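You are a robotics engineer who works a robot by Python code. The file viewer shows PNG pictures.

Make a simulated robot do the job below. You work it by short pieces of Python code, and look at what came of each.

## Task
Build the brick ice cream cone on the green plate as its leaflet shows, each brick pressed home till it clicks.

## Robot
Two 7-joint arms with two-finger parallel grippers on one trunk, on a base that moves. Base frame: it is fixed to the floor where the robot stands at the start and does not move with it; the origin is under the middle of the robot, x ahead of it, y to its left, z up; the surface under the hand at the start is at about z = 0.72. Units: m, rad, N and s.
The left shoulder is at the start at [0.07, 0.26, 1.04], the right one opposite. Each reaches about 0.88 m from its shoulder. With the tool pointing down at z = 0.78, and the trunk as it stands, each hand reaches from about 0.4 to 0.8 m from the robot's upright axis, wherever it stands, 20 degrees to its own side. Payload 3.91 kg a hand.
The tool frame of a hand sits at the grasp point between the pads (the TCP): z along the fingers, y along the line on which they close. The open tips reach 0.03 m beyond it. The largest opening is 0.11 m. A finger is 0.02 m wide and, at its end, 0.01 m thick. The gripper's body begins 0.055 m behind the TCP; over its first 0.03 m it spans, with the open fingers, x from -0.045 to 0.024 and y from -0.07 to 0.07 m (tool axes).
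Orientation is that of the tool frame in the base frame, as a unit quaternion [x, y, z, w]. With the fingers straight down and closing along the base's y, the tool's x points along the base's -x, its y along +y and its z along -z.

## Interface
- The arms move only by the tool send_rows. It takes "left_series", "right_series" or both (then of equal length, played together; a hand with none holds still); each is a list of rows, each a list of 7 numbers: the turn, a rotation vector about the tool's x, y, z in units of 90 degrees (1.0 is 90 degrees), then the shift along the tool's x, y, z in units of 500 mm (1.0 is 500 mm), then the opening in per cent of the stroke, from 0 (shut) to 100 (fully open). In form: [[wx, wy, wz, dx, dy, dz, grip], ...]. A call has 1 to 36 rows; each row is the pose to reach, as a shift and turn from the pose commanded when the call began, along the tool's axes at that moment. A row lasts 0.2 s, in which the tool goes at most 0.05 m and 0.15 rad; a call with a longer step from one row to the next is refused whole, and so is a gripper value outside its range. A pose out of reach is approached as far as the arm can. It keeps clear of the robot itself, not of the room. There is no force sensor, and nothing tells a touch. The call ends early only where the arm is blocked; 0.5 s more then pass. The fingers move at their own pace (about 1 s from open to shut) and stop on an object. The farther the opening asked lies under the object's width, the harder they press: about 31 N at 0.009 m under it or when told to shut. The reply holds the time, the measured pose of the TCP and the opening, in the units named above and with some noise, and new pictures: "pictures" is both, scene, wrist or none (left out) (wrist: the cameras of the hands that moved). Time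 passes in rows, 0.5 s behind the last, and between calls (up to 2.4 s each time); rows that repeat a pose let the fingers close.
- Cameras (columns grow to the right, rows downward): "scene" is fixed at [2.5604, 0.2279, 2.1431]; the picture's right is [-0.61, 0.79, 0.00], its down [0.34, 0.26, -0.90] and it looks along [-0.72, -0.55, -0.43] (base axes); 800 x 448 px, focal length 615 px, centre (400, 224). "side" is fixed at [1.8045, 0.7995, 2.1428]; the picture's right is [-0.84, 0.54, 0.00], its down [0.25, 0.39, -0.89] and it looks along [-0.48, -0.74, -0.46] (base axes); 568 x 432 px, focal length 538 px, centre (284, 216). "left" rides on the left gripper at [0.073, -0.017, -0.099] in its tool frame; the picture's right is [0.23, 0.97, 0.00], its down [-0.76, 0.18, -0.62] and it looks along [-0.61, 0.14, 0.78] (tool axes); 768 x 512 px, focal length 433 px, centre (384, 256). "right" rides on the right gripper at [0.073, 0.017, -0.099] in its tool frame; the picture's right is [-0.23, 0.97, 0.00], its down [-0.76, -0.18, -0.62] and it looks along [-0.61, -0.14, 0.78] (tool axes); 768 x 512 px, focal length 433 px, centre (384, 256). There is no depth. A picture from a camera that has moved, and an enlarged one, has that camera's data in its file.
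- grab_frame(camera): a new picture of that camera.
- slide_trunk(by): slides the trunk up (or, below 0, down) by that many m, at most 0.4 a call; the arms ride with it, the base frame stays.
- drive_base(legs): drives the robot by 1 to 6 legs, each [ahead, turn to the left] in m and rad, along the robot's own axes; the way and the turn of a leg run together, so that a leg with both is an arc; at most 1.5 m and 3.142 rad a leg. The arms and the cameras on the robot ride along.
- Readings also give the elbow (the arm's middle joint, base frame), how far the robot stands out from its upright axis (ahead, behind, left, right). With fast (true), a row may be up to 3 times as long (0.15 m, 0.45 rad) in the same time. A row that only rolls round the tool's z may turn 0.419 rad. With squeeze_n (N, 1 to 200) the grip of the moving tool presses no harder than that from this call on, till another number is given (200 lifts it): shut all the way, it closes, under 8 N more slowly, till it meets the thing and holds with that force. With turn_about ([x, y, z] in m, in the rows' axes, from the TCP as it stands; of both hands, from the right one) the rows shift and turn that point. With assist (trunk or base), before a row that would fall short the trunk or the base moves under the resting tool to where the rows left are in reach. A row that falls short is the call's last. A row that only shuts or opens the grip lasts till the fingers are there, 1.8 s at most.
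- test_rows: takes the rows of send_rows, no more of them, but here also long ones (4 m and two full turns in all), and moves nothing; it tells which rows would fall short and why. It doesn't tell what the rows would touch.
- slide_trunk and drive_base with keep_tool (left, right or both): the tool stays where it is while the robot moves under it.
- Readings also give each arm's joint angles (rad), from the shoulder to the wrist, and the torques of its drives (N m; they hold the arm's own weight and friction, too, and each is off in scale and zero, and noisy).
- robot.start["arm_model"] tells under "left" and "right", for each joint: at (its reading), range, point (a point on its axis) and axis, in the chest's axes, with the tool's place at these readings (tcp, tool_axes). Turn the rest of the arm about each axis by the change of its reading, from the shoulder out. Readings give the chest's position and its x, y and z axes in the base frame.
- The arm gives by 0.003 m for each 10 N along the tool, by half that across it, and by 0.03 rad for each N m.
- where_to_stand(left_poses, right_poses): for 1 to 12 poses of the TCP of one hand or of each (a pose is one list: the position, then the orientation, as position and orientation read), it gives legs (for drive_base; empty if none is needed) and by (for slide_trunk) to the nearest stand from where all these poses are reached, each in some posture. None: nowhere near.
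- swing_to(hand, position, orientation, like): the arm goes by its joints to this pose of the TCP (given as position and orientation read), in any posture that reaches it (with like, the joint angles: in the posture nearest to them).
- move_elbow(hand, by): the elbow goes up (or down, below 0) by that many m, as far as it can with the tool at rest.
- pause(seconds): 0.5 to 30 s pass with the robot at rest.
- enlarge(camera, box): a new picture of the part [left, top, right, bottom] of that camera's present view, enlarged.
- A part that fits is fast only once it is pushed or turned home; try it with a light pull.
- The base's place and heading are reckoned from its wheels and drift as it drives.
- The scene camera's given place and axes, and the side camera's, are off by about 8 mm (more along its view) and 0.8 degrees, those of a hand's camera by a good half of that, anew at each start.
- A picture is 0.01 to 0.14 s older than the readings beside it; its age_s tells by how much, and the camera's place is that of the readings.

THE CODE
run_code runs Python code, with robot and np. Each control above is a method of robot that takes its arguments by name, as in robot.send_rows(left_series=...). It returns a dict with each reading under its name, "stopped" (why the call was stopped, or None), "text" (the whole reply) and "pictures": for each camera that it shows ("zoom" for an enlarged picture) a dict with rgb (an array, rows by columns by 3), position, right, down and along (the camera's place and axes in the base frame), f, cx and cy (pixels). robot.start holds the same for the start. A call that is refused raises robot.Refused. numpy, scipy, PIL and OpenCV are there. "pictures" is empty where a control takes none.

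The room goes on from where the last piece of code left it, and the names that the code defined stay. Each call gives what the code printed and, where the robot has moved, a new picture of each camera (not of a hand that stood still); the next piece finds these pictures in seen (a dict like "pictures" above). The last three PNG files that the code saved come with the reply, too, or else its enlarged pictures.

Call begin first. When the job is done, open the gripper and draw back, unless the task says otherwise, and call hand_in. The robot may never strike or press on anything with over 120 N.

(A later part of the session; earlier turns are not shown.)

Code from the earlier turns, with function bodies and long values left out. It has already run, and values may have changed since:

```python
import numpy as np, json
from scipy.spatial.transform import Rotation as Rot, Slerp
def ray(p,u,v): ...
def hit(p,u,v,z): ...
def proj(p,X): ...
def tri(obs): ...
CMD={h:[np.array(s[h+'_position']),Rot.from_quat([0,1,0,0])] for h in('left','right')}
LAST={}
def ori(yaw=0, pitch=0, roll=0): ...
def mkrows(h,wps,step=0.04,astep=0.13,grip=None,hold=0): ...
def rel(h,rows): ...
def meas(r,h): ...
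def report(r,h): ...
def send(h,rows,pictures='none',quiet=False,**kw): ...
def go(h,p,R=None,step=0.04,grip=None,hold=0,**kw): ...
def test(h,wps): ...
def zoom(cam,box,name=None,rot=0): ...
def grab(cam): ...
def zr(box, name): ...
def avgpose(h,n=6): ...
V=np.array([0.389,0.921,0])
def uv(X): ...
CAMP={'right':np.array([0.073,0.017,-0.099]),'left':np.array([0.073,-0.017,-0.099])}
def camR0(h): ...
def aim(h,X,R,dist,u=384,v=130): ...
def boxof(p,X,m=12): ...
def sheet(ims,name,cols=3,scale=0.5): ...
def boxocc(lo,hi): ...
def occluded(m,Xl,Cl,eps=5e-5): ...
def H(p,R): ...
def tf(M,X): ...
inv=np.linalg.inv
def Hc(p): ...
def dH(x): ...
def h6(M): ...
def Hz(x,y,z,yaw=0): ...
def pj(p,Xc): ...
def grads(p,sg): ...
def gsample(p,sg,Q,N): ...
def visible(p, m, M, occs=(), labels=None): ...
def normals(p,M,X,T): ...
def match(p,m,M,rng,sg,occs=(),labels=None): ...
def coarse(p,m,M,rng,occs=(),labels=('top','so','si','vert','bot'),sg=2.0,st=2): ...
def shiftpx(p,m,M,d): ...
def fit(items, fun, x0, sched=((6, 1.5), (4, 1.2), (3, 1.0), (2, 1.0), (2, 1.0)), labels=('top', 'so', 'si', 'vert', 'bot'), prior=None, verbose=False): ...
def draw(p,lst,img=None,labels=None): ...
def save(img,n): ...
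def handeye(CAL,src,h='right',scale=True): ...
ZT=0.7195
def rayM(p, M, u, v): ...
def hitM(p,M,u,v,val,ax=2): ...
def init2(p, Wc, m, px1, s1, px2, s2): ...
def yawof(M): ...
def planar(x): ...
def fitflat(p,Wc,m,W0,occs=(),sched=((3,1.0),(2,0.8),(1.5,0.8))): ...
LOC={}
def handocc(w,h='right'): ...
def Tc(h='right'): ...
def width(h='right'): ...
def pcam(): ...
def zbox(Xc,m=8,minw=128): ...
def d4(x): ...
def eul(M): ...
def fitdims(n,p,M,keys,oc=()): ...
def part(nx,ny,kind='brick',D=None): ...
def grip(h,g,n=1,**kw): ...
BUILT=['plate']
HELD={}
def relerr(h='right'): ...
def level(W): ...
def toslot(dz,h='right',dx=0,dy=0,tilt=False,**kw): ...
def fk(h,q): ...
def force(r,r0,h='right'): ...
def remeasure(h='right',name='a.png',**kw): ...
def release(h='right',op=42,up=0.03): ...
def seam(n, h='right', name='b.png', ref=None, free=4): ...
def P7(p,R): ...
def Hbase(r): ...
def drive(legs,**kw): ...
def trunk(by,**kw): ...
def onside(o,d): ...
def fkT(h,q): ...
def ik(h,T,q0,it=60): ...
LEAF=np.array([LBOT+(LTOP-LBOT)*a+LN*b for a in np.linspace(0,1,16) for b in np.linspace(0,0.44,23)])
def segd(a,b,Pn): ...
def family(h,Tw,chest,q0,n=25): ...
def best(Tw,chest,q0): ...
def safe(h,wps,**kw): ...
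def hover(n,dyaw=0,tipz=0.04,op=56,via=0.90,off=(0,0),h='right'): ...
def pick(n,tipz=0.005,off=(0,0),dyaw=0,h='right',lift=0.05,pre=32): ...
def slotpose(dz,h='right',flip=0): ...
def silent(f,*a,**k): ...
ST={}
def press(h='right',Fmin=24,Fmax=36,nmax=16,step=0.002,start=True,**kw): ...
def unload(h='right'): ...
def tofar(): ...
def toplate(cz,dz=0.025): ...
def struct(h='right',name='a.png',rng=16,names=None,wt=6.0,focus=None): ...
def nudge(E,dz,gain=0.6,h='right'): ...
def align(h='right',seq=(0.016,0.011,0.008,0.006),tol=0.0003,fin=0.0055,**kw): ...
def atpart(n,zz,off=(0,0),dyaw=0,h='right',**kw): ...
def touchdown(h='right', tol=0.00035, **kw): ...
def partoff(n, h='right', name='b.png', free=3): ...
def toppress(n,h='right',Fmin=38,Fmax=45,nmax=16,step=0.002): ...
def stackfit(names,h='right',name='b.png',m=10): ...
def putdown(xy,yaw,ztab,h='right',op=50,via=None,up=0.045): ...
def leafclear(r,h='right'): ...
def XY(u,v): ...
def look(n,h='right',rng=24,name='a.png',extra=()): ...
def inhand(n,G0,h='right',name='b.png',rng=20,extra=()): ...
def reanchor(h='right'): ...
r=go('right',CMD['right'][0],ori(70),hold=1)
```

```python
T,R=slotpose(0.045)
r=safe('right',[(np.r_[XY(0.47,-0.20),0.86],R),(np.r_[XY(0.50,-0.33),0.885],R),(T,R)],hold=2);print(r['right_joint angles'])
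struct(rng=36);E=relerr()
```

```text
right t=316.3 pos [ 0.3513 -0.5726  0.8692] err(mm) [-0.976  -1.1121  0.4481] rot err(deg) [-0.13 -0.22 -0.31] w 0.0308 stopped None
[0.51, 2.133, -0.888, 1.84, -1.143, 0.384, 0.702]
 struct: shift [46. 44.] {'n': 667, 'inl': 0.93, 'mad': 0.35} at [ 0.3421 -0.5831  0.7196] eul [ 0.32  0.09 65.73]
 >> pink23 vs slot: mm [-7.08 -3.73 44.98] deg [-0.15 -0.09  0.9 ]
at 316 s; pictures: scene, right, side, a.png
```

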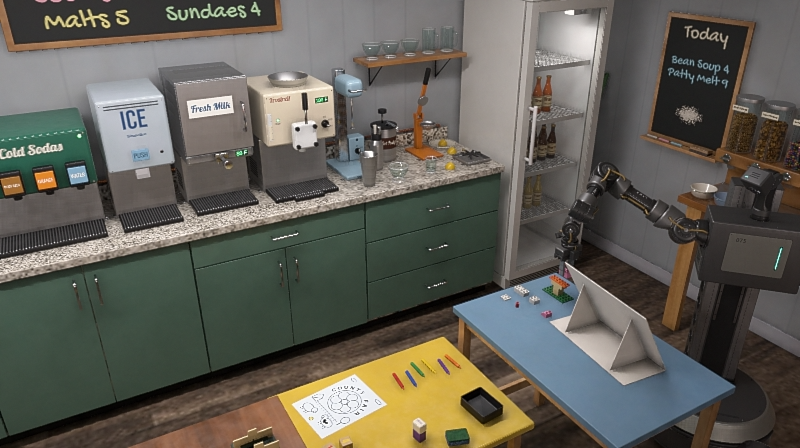

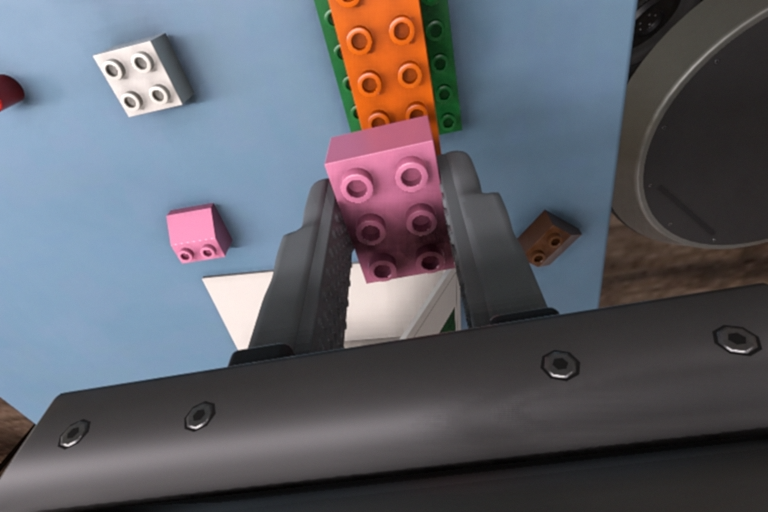

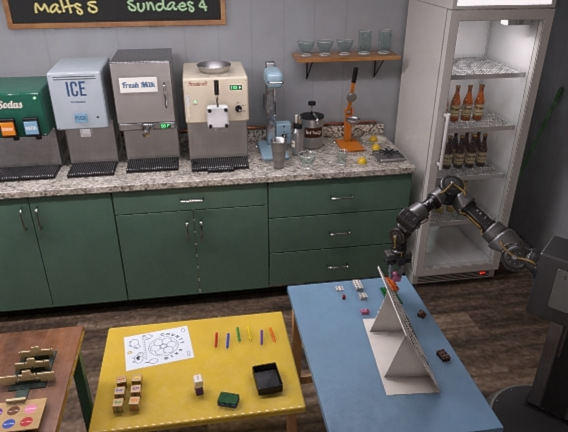

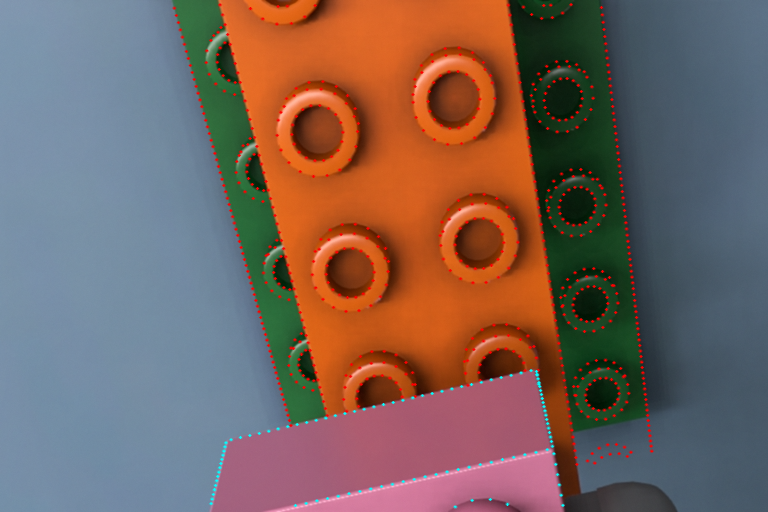

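```python
LOC['plate']=LOC['plate']@Hz(-0.016,0,0)
struct(rng=6,name='b.png');E=relerr()
T,R=slotpose(0.045)
r=go('right',T-0.05*V,R,hold=2)
struct(rng=12);E=relerr()
```

```text
struct: shift [0. 0.] {'n': 668, 'inl': 0.92, 'mad': 0.36} at [ 0.3355 -0.5977  0.7196] eul [ 0.31  0.1  65.73]
 >> pink23 vs slot: mm [ 8.91 -3.73 45.01] deg [-0.15 -0.1   0.9 ]
right t=318.0 pos [ 0.3242 -0.6206  0.8698] err(mm) [-0.8641  3.4438  0.9747] rot err(deg) [-0.29 -0.19  0.18] w 0.0308 stopped None
 struct: shift [-20. -14.] {'n': 933, 'inl': 0.88, 'mad': 0.45} at [ 0.3369 -0.6012  0.7189] eul [ 0.14 -0.04 65.42]
 >> pink23 vs slot: mm [-47.34   1.66  45.64] deg [0.03 0.04 0.31]
at 318 s; pictures: scene, right, side, b.png, a.png
```

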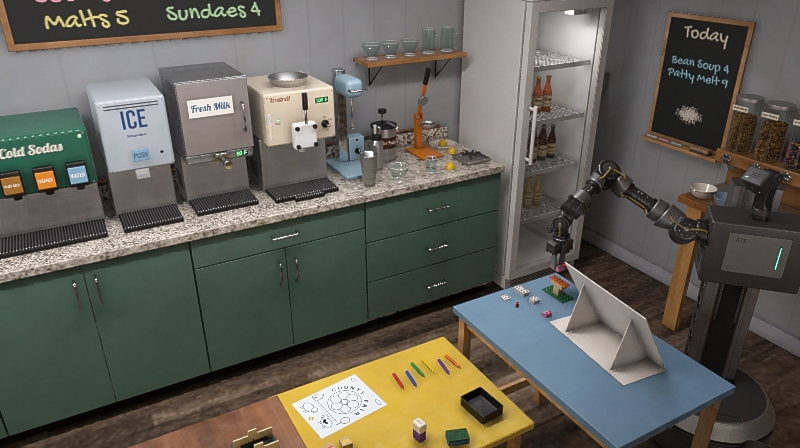

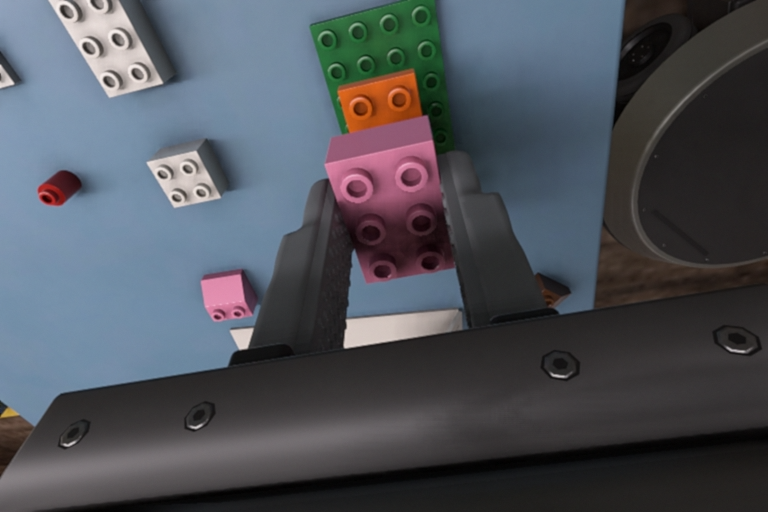

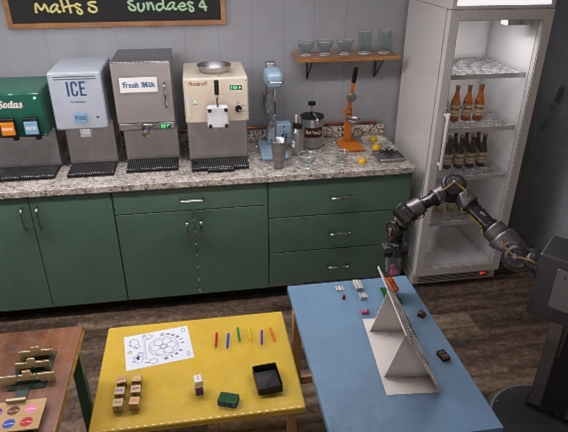

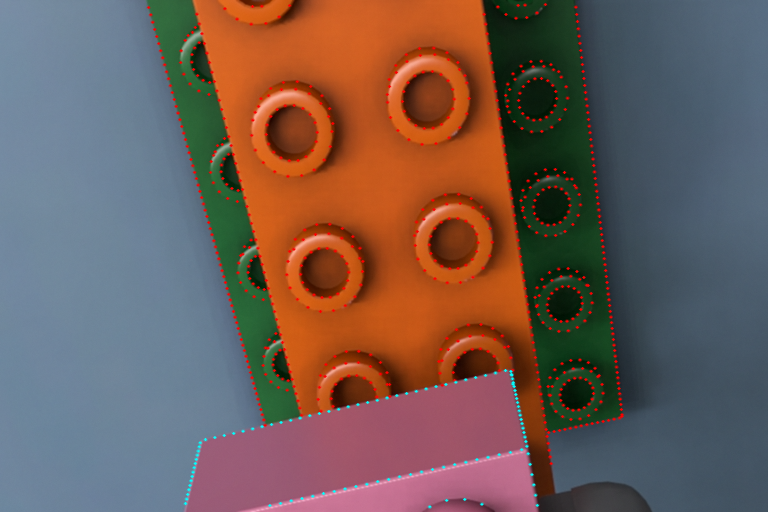

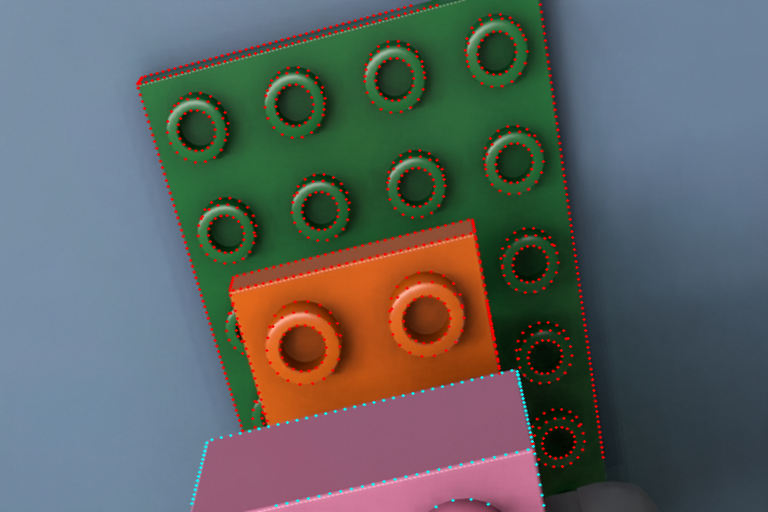

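```python
Dm=Hz(0.3362,-0.5995,ZT,65.6)@inv(Hz(0.3443,-0.5918,ZT,66.9))
for n in('white22','white24','whiteP','red','pinkS','brownS'): LOC[n]=Dm@LOC[n];LOC[n][2,3]=ZT
LOC['brown23'][:2,3]+=[-0.0077,-0.003]
LEAF=tf(Dm,LEAF)
T,R=slotpose(0.025);r=go('right',T,R,step=0.02,hold=2);struct(rng=14);E=relerr()
E=align(tol=0.0006,fin=0.006)
E,ok=touchdown()
```

```text
right t=319.7 pos [ 0.346  -0.5784  0.8498] err(mm) [-0.0294  3.0916  1.6036] rot err(deg) [-0.19 -0.12  0.07] w 0.0308 stopped None
 struct: shift [  8. -10.] {'n': 600, 'inl': 0.91, 'mad': 0.37} at [ 0.3355 -0.6014  0.7183] eul [ 0.23 -0.01 65.48]
 >> pink23 vs slot: mm [ 0.87 -0.83 25.64] deg [-0.06  0.01 -0.05]
pink23 in hand: shift [0. 0.] {'n': 379, 'inl': 0.91, 'mad': 0.29} pos(tool) mm [-2.173   0.1932 33.8117] eul [ 0.4265  0.2567 -0.0412]
 struct: shift [-8. 14.] {'n': 594, 'inl': 0.89, 'mad': 0.52} at [ 0.3371 -0.6008  0.7185] eul [ 0.18 -0.01 65.43]
 >> pink23 vs slot: mm [-1.14  1.   15.77] deg [ 0.25  0.27 -0.04]
 struct: shift [ 2. -2.] {'n': 504, 'inl': 0.89, 'mad': 0.37} at [ 0.3369 -0.6008  0.7184] eul [ 0.18 -0.   65.47]
 >> pink23 vs slot: mm [-0.32  0.17 11.18] deg [ 0.25  0.26 -0.08]
 struct: shift [ 6. -6.] {'n': 505, 'inl': 0.89, 'mad': 0.41} at [ 0.3358 -0.6008  0.7187] eul [ 0.21 -0.01 65.48]
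 >> pink23 vs slot: mm [ 0.31 -0.82  7.67] deg [ 0.21  0.26 -0.09]
 struct: shift [ 2. -4.] {'n': 504, 'inl': 0.88, 'mad': 0.43} at [ 0.3355 -0.6008  0.718 ] eul [ 0.21 -0.02 65.48]
 >> pink23 vs slot: mm [ 0.24 -0.66  6.7 ] deg [ 0.22  0.27 -0.09]
 struct: shift [4. 0.] {'n': 500, 'inl': 0.91, 'mad': 0.42} at [ 0.3351 -0.6007  0.7184] eul [ 0.21 -0.02 65.48]
 >> pink23 vs slot: mm [ 0.2  -0.73  5.56] deg [ 0.21  0.28 -0.09]
 struct: shift [2. 6.] {'n': 504, 'inl': 0.9, 'mad': 0.4} at [ 0.3354 -0.6     0.7182] eul [ 0.21  0.01 65.48]
 >> pink23 vs slot: mm [-0.67 -0.33  6.23] deg [ 0.22  0.25 -0.09]
 struct: shift [2. 2.] {'n': 504, 'inl': 0.91, 'mad': 0.39} at [ 0.3354 -0.5995  0.7179] eul [ 0.21 -0.01 65.48]
 >> pink23 vs slot: mm [-0.74 -0.39  6.26] deg [ 0.22  0.27 -0.09]
 struct: shift [-6.  0.] {'n': 517, 'inl': 0.87, 'mad': 0.53} at [ 0.3359 -0.5999  0.718 ] eul [ 0.2  -0.01 65.42]
 >> pink23 vs slot: mm [-0.24  0.46  5.89] deg [ 0.23  0.26 -0.03]
td off [ 0.5  -0.26  4.78] deg [ 0.28  0.26 -0.1 ] F [-0.  -0.2  0.9] sink -0.4
td off [ 0.55 -0.17  4.8 ] deg [ 0.32  0.24 -0.1 ] F [-0.2 -0.6  0.6] sink -0.4
td off [-0.24  0.22  4.52] deg [ 0.25  0.26 -0.11] F [-0.2  0.3  0.1] sink -0.7
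td off [-0.35  0.18  4.62] deg [ 0.22  0.26 -0.11] F [ 0.5 -0.1  0.8] sink 0.1
td off [-0.34  0.2   4.6 ] deg [ 0.23  0.25 -0.11] F [-0.2  0.1  0.9] sink 0.1
td off [-0.34  0.19  4.59] deg [ 0.22  0.25 -0.11] F [-0.   0.1  1.2] sink 0.1
td off [-0.34  0.19  4.6 ] deg [ 0.22  0.25 -0.11] F [ 0.1 -0.2  1. ] sink 0.1
td off [-0.33  0.18  4.57] deg [ 0.22  0.26 -0.12] F [ 0.3 -0.1  0.7] sink 0.1
td off [ 0.52 -0.54  4.38] deg [ 0.19  0.23 -0.11] F [-0.5  1.   2.1] sink -0.1
td off [ 0.52 -0.47  4.31] deg [ 0.18  0.24 -0.11] F [-0.2  0.3  0.5] sink -0.1
td off [0.17 0.95 5.02] deg [ 0.21  0.24 -0.08] F [ 0.  -0.1  2.2] sink 0.5
td off [0.1  0.55 4.48] deg [ 0.23  0.23 -0.08] F [0.4 0.9 3. ] sink -0.0
td off [-0.04  0.36  4.27] deg [ 0.23  0.24 -0.1 ] F [-0.   0.4  2.2] sink -0.2
td off [0.   0.4  4.24] deg [ 0.23  0.24 -0.09] F [ 0.1 -0.1  0.5] sink -0.2
td off [-0.    0.4   4.28] deg [ 0.23  0.24 -0.09] F [0.1 0.1 0. ] sink -0.2
td off [ 0.06 -0.4   4.29] deg [ 0.18  0.24 -0.14] F [0.3 0.3 0.2] sink -0.2
at 333 s; pictures: scene, right, side, b.png, a.png
```

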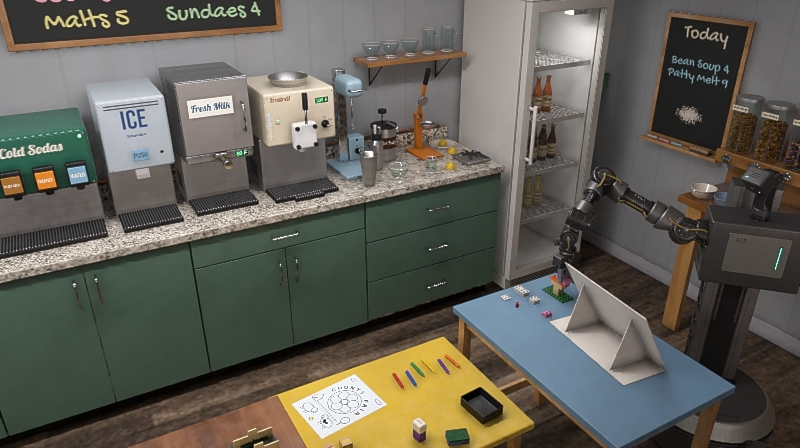

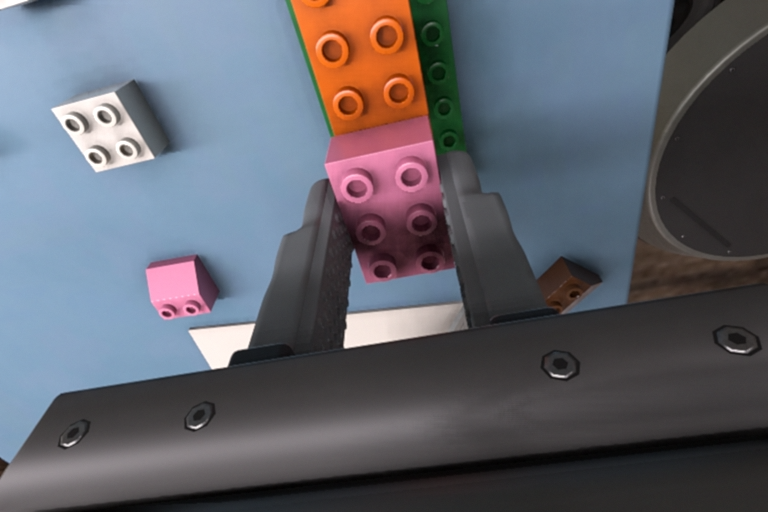

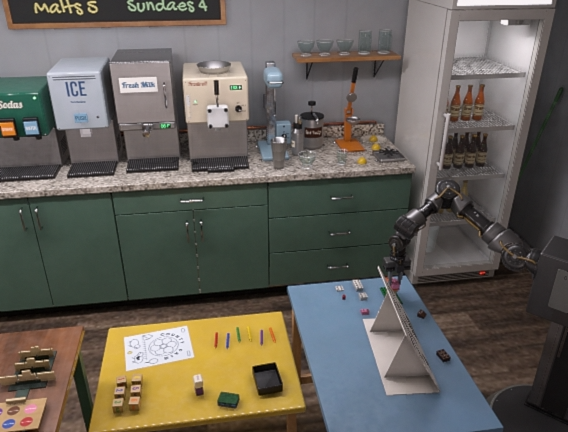

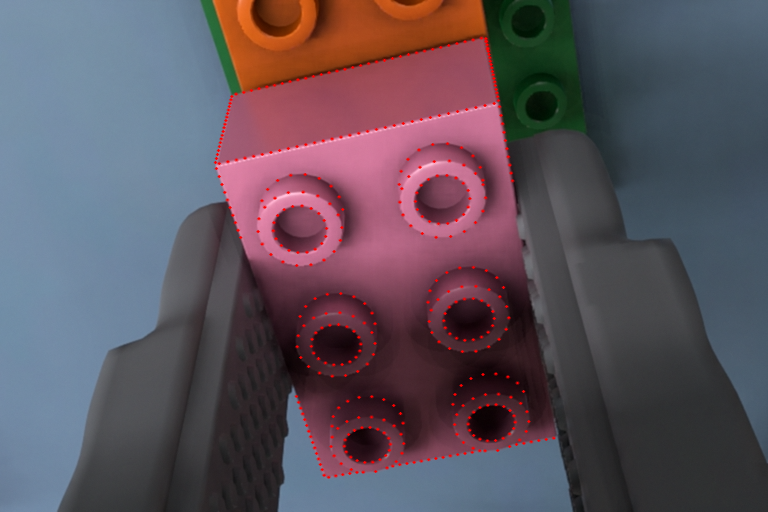

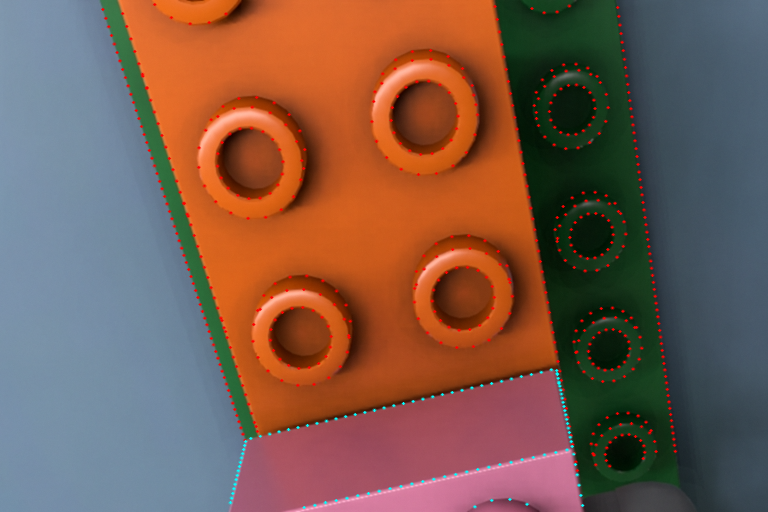

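```python
E=press(Fmin=99,Fmax=6,nmax=3,step=0.0008,start=False)
```

```text
cmd 3.7 F [-0.1 -0.   1.9] off mm [-0.11  0.17  3.63] deg [0.21 0.21 0.09] slip -0.0 plate eul [ 0.2   0.01 65.26] ['0.93', '0.9,']
cmd 2.9 F [0.2 0.2 1.9] off mm [-0.11  0.16  3.6 ] deg [0.2  0.22 0.08] slip -0.0 plate eul [ 0.22 -0.   65.27] ['0.92', '0.91']
cmd 2.1 F [-0.1 -0.2  3.6] off mm [-0.1   0.17  3.57] deg [0.16 0.2  0.09] slip -0.0 plate eul [ 0.26  0.   65.27] ['0.92', '0.91']
at 334 s; pictures: scene, side, b.png, a.png
```

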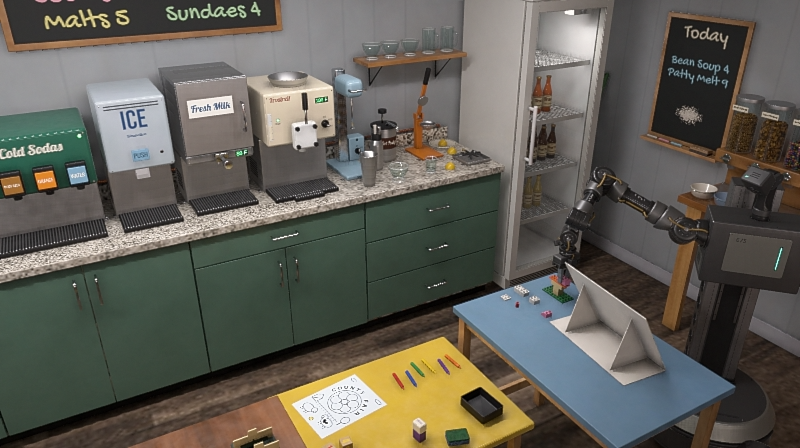

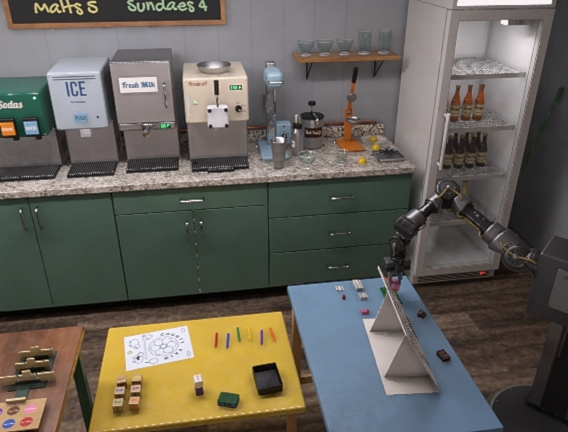

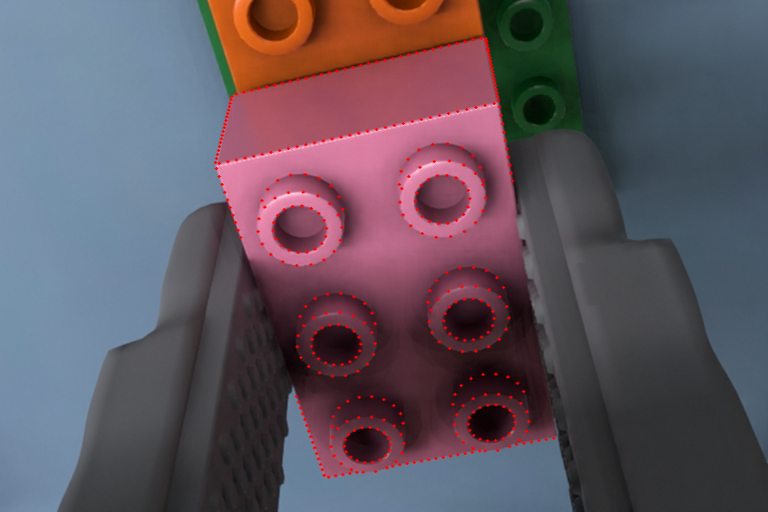

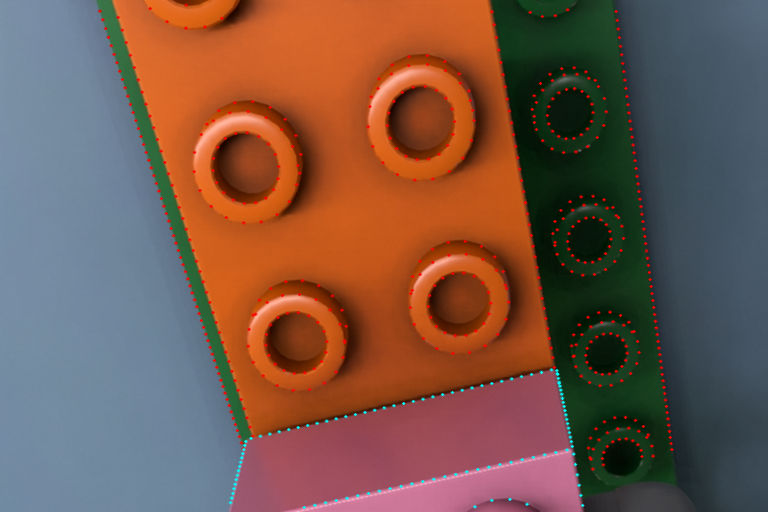

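```python
def press(h='right',Fmin=22,Fmax=27,nmax=16,step=0.0015,start=False,minin=0.72,**kw):
    if start:
        E=silent(relerr,h);ST.update(r0=LAST['r'],z0=CMD[h][0][2]-E[2,3],G0=HELD[h][1].copy(),zp=LOC['plate'][2,3])
    for k in range(nmax):
        r=go(h,CMD[h][0]-[0,0,step],hold=1,quiet=True);F=force(r,ST['r0'],h)
        if F[2]>3: LOC['plate'][2,3]-=step*0.7
        E=silent(remeasure,h,**kw);G=HELD[h][1];slip=(ST['G0'][2,3]-G[2,3])*1000
        inl=[float(l.split("'inl': ")[1].split(',')[0]) for l in LAST['out'].split('\n') if "'inl'" in l]
        print('cmd %.1f F'%((CMD[h][0][2]-ST['z0'])*1000),F.round(1),'off mm',(E[:3,3]*1000).round(2),'deg',eul(E).round(2),'slip %.1f'%slip,'plate eul',eul(LOC['plate']).round(2),inl)
        if r['stopped'] or F[2]>Fmax or slip>1.5 or (E[2,3]<0.0008 and F[2]>Fmin) or np.abs(eul(E)[:2]).max()>2.5 or np.abs(eul(LOC['plate'])[:2]).max()>1.2 or inl[-1]<minin: break
    return E
E=press()
```

```text
cmd 0.6 F [0.8 0.  4.9] off mm [-0.08  0.12  3.32] deg [0.21 0.14 0.08] slip -0.0 plate eul [ 0.2   0.06 65.27] [0.93, 0.88]
cmd -0.9 F [0.9 0.2 9.1] off mm [-0.09  0.18  3.16] deg [0.08 0.1  0.05] slip -0.0 plate eul [ 0.34  0.09 65.31] [0.92, 0.9]
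cmd -2.4 F [ 0.7  0.6 12.9] off mm [-0.09  0.18  3.04] deg [0.04 0.12 0.04] slip -0.0 plate eul [ 0.38  0.08 65.31] [0.92, 0.88]
cmd -3.9 F [ 1.5  0.7 15.8] off mm [-0.04  0.14  2.59] deg [-0.05 -0.06  0.06] slip -0.0 plate eul [ 0.46  0.24 65.28] [0.93, 0.86]
cmd -5.4 F [ 1.1  2.8 16.5] off mm [-0.04  0.12  2.44] deg [ 0.   -0.21  0.04] slip -0.0 plate eul [ 0.42  0.38 65.31] [0.91, 0.86]
cmd -6.9 F [ 1.8  0.8 14.6] off mm [-0.14  0.14  0.2 ] deg [ 0.01 -0.19  0.05] slip 0.0 plate eul [ 0.42  0.48 65.32] [0.92, 0.84]
cmd -8.4 F [ 2.1  0.1 16.1] off mm [-0.14  0.15  0.18] deg [-0.01 -0.11  0.05] slip 0.0 plate eul [ 0.44  0.4  65.32] [0.91, 0.82]
cmd -9.9 F [ 1.1  2.5 20.8] off mm [-0.17  0.14  0.18] deg [ 0.07 -0.01  0.01] slip 0.0 plate eul [ 0.35  0.3  65.35] [0.93, 0.85]
cmd -11.4 F [ 2.6  0.1 22.4] off mm [-0.15  0.14  0.06] deg [0.06 0.11 0.02] slip 0.0 plate eul [ 0.38  0.19 65.32] [0.92, 0.8]
at 339 s; pictures: scene, right, side, b.png, a.png
```

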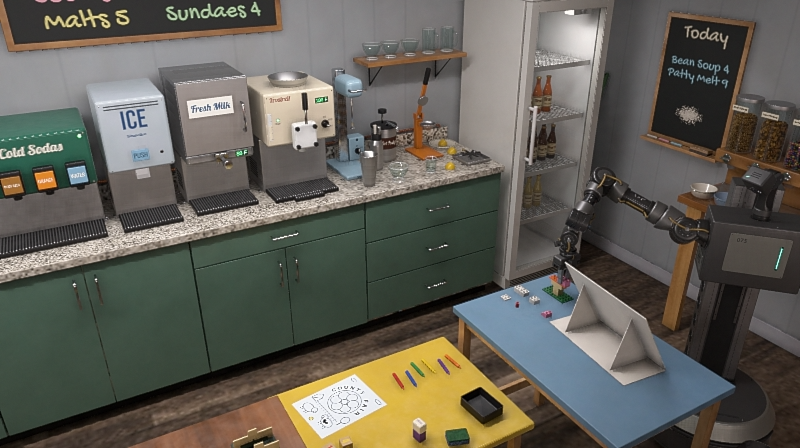

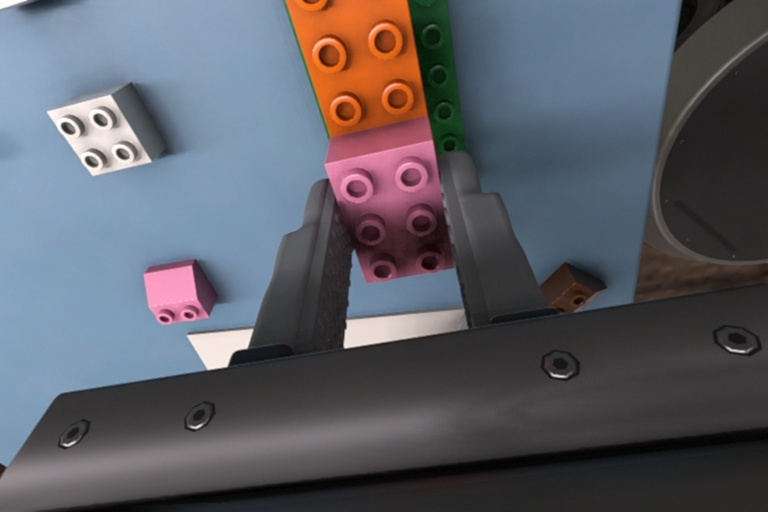

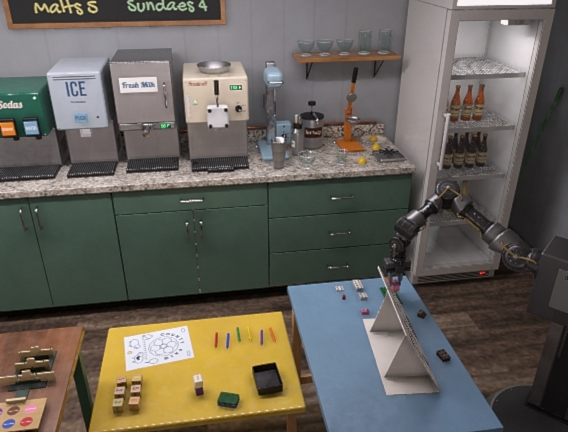

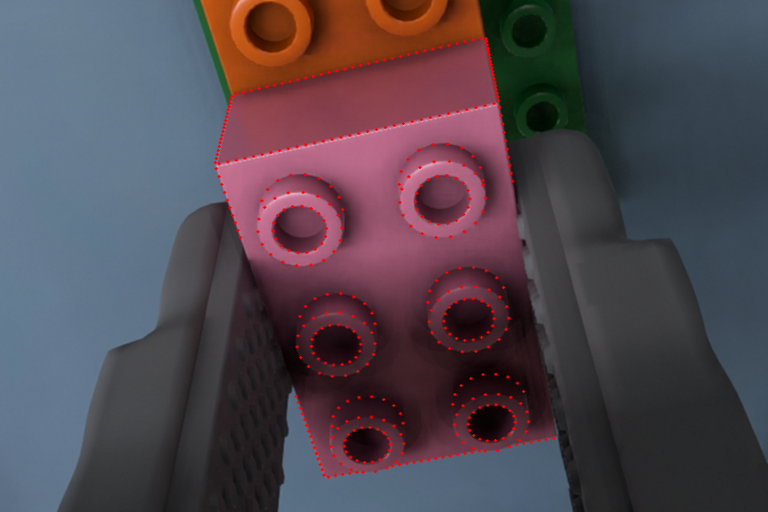

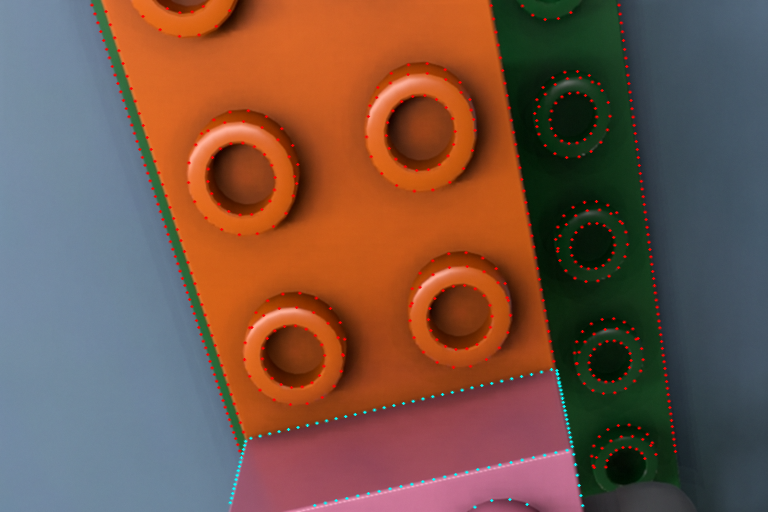

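```python
unload();r=release(up=0.045)
def sideview(zc=0.05,yaw=-20,pitch=45,dist=0.24):
    R=ori(yaw,pitch);T=aim('right',LOC['plate'][:3,3]+[0,0,zc],R,dist,384,190)
    return T,R
T,R=sideview();print(uv(T),uv(T+R.apply(CAMP['right'])))
wpv=[(np.r_[XY(0.47,-0.44),0.90],ori(20,10)),(T+[0,0,0.05],R),(T,R)]
r=grip('right',100,quiet=True)
r=test('right',wpv)
```

```text
unloaded F [0.6 0.2 2.7]
right t=343.0 pos [ 0.3452 -0.5793  0.8686] err(mm) [-0.7207  1.5256  1.3993] rot err(deg) [-0.19 -0.12  0.07] w 0.0457 stopped None
[ 0.4351 -0.4175  0.8145] [ 0.3128 -0.4067  0.8329]
every row is in reach
at 344 s; pictures: scene, right, side
```

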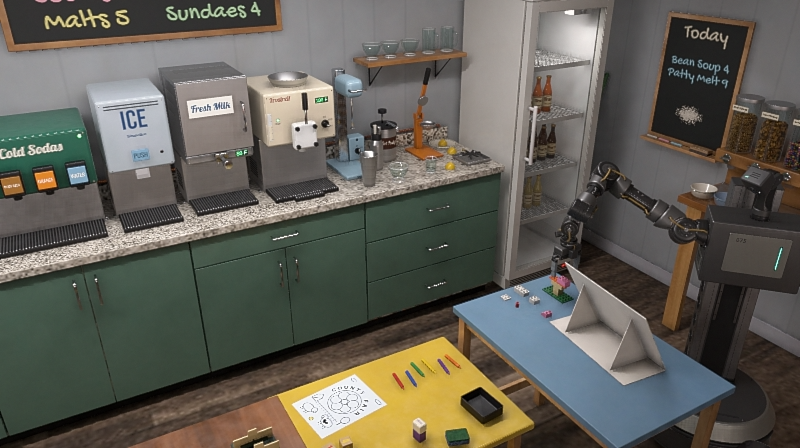

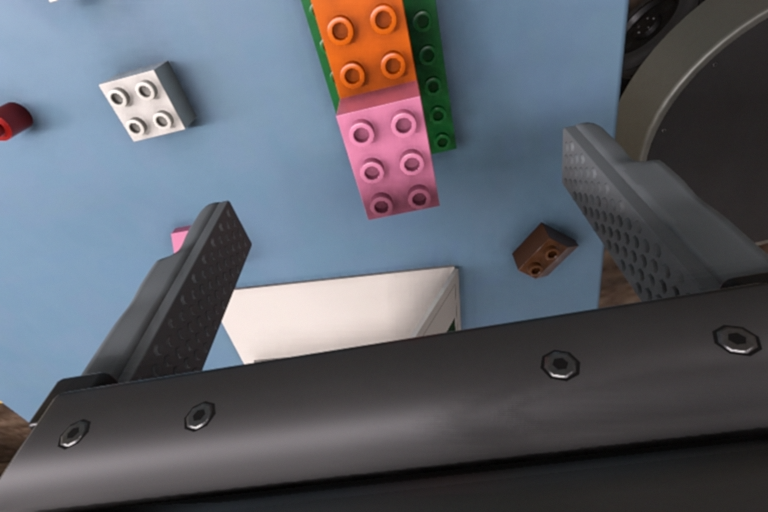

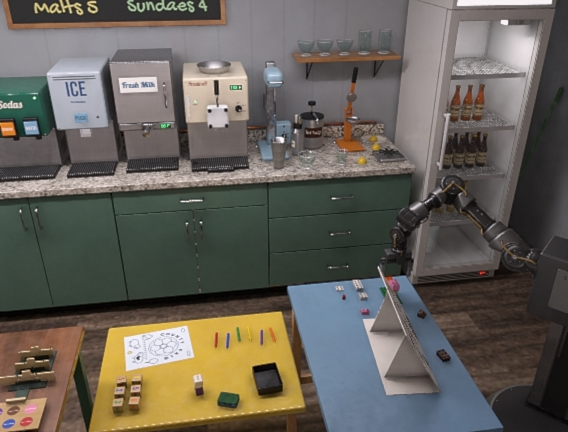

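```python
r=safe('right',[(CMD['right'][0]+[0,0,0.02],None)]+wpv,step=0.03,hold=2)
struct(rng=14,wt=0)
p=stackfit(BUILT,name='c.png');p=stackfit(['tan24','orange','pink23'])
```

```text
right t=349.9 pos [ 0.2355 -0.5525  0.8157] err(mm) [-2.9504  1.5489  1.2338] rot err(deg) [ 0.01 -0.01 -0.18] w 0.1097 stopped None
 struct: shift [6. 6.] {'n': 2618, 'inl': 0.71, 'mad': 0.63} at [ 0.3385 -0.5999  0.7191] eul [-0.09  0.13 65.3 ]
{'n': 2613, 'inl': 0.71, 'mad': 0.52} {'tanA': -0.01, 'tanB': -0.23, 'tan24': 0.27, 'orange': 0.11, 'pink23': -0.09}
{'n': 1054, 'inl': 0.65, 'mad': 0.59} {'orange': -0.14, 'pink23': -0.15}
at 350 s; pictures: scene, right, side, a.png, c.png, b.png
```

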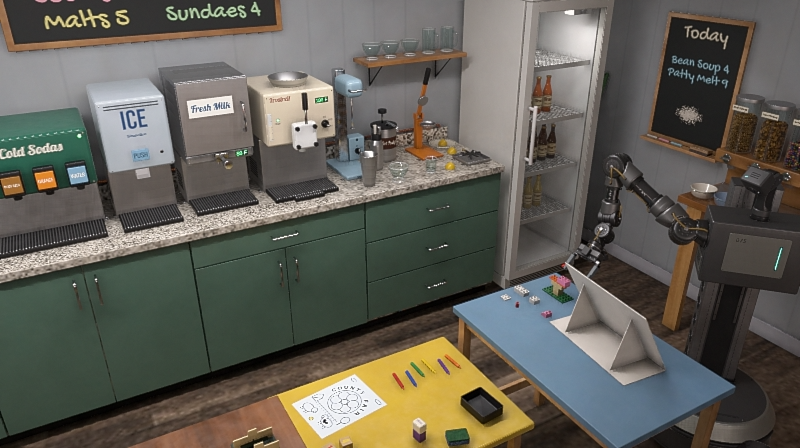

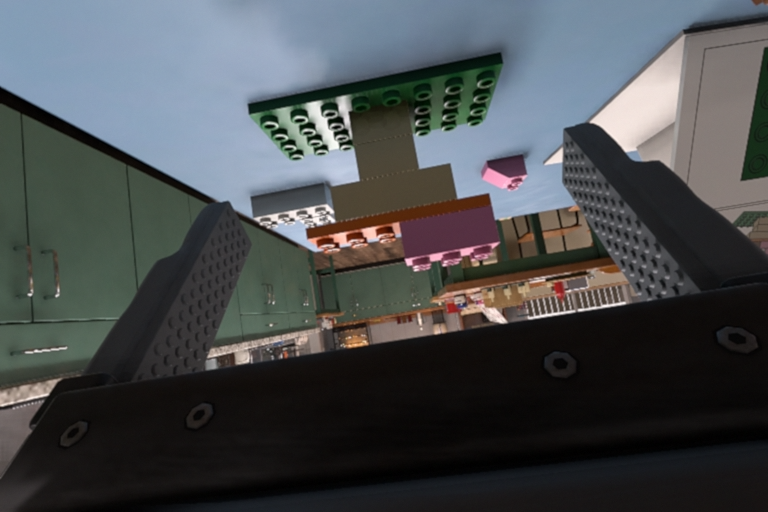

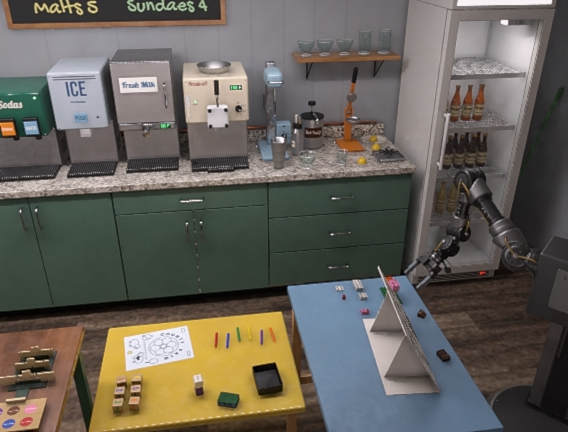

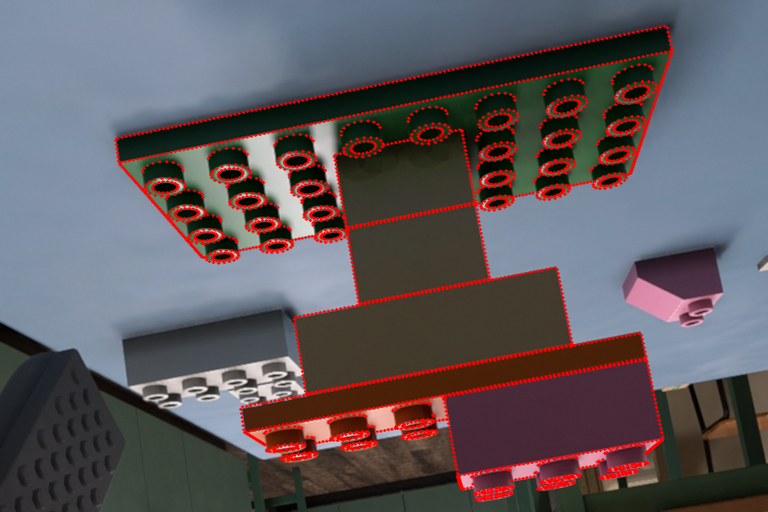

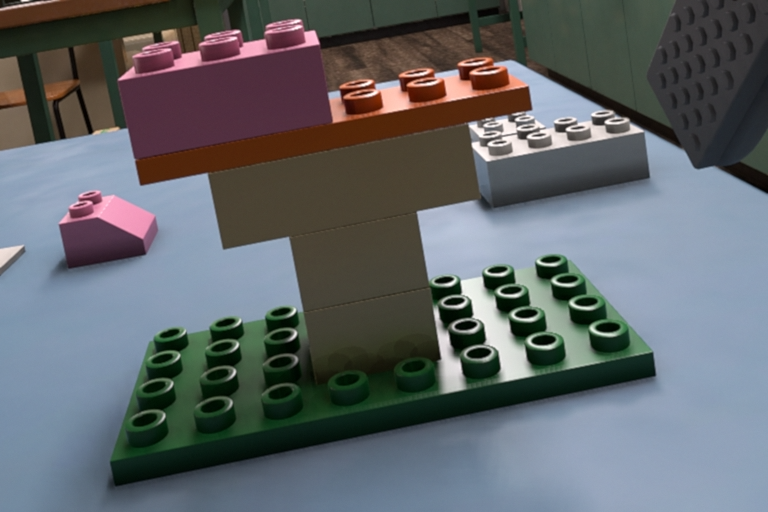

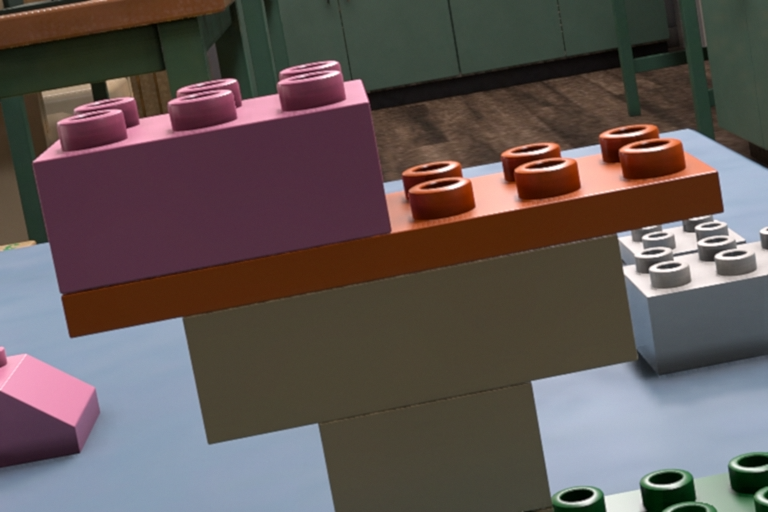

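```python
r=safe('right',[wpv[1],wpv[0],(np.r_[XY(0.46,-0.33),0.88],ori(68))],quiet=True)
r=safe('right',[(np.r_[XY(0.47,-0.15),0.84],ori(72))],grip=48,quiet=True);print(leafclear(r))
r=hover('brown23',via=0.81,tipz=0.036,op=48);print(leafclear(r));p,M=look('brown23',rng=60)
```

```text
[0.394 0.223 0.128]
right t=358.0 pos [ 0.4462 -0.1987  0.7856] err(mm) [0.618  1.0551 1.1   ] rot err(deg) [0.   0.   0.01] w 0.0525 stopped None
elbow [0.388, -0.3634, 1.2082] q [-0.859, 2.405, 0.442, 2.215, -0.81, 0.091, 1.768]
[0.295 0.192 0.097]
brown23 shift [ -2. -14.] {'n': 450, 'inl': 0.95, 'mad': 0.29} at [ 0.4451 -0.2014  0.7192] yaw 75.51 moved mm [-0.5182 -1.6461 -0.3248]
at 358 s; pictures: scene, right, side, a.png
```

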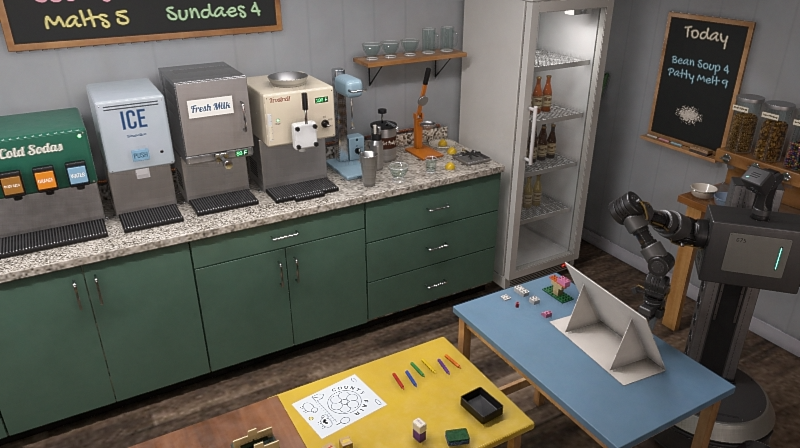

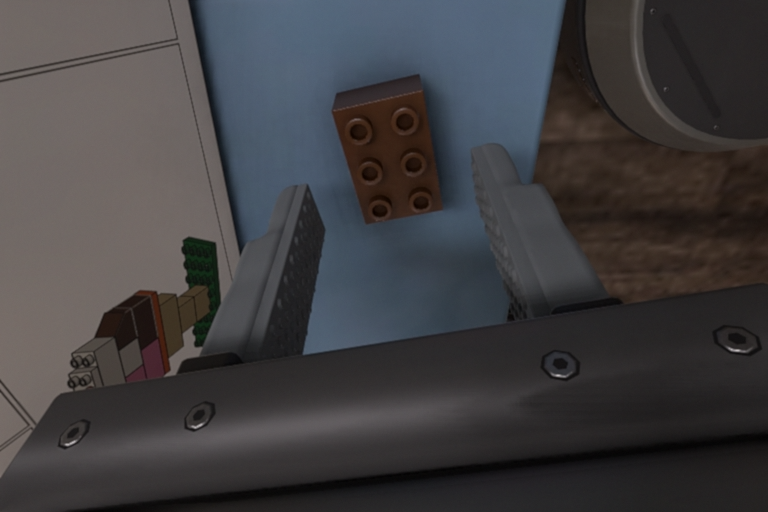

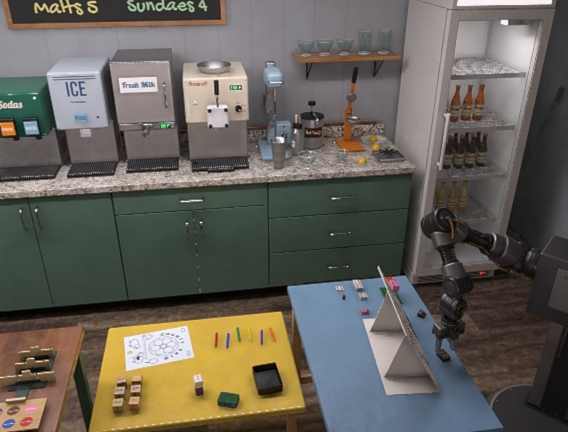

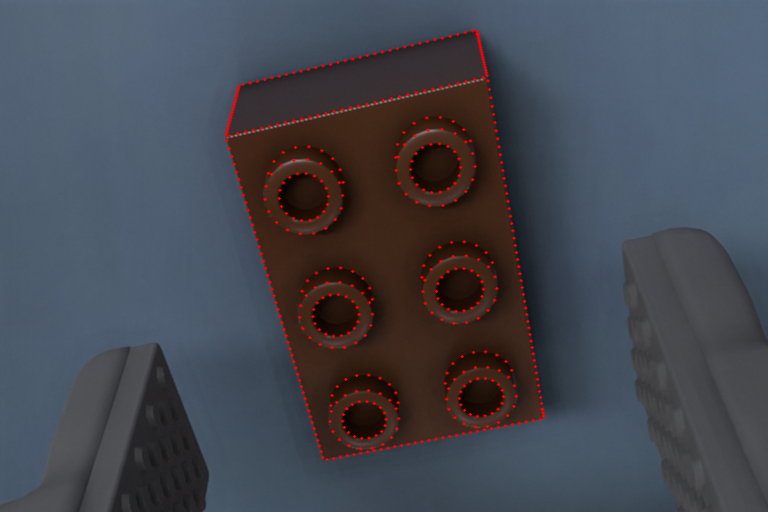

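```python
G=pick('brown23',tipz=0.0045,off=(0.003,0),lift=0.07)
T,R=slotpose(0.035);T=T-0.003*V
r=safe('right',[(np.r_[XY(0.47,-0.15),0.86],R),(np.r_[XY(0.48,-0.33),0.885],R),(T+[0,0,0.025],R),(T,R)],hold=2);print(r['right_joint angles'])
struct(rng=16);E=relerr()
```

```text
brown23 shift [-4. -2.] {'n': 451, 'inl': 0.93, 'mad': 0.33} at [ 0.4454 -0.2016  0.7185] yaw 75.34 moved mm [ 0.3649 -0.1827 -0.6766]
brown23 shift [-10.   4.] {'n': 462, 'inl': 0.9, 'mad': 0.43} at [ 0.4466 -0.2016  0.7183] yaw 75.64 moved mm [ 1.1607 -0.0031 -0.2256]
brown23 shift [-4. -4.] {'n': 446, 'inl': 0.94, 'mad': 0.35} at [ 0.4468 -0.2022  0.7182] yaw 75.46 moved mm [ 0.1687 -0.6452 -0.1219]
before closing, in tool mm [ 4.5832 -0.3234 33.6219]
right t=362.0 pos [ 0.4477 -0.1966  0.7534] err(mm) [0.1188 1.112  1.6269] rot err(deg) [ 0.02  0.16 -0.02] w 0.0309 stopped None
right t=363.6 pos [ 0.4464 -0.1964  0.8243] err(mm) [-1.1812  1.312   2.5269] rot err(deg) [ 0.02  0.16 -0.02] w 0.0309 stopped None
brown23 in hand: shift [0. 0.] {'n': 388, 'inl': 0.91, 'mad': 0.29} pos(tool) mm [ 4.4559  0.0894 33.5773] eul [ 0.1053 -0.1277 -0.1283]
right t=367.0 pos [ 0.3305 -0.6186  0.8615] err(mm) [1.2581 1.8202 3.4243] rot err(deg) [-0.22  0.13 -0.18] w 0.0309 stopped None
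[0.559, 2.138, -1.019, 1.714, -1.127, 0.414, 0.562]
 struct: shift [  4. -12.] {'n': 879, 'inl': 0.92, 'mad': 0.37} at [ 0.3356 -0.6012  0.7165] eul [-0.08  0.21 65.64]
 >> brown23 vs slot: mm [-0.95 -2.15 37.47] deg [ 0.19 -0.34 -0.34]
at 367 s; pictures: scene, right, side, b.png, a.png
```

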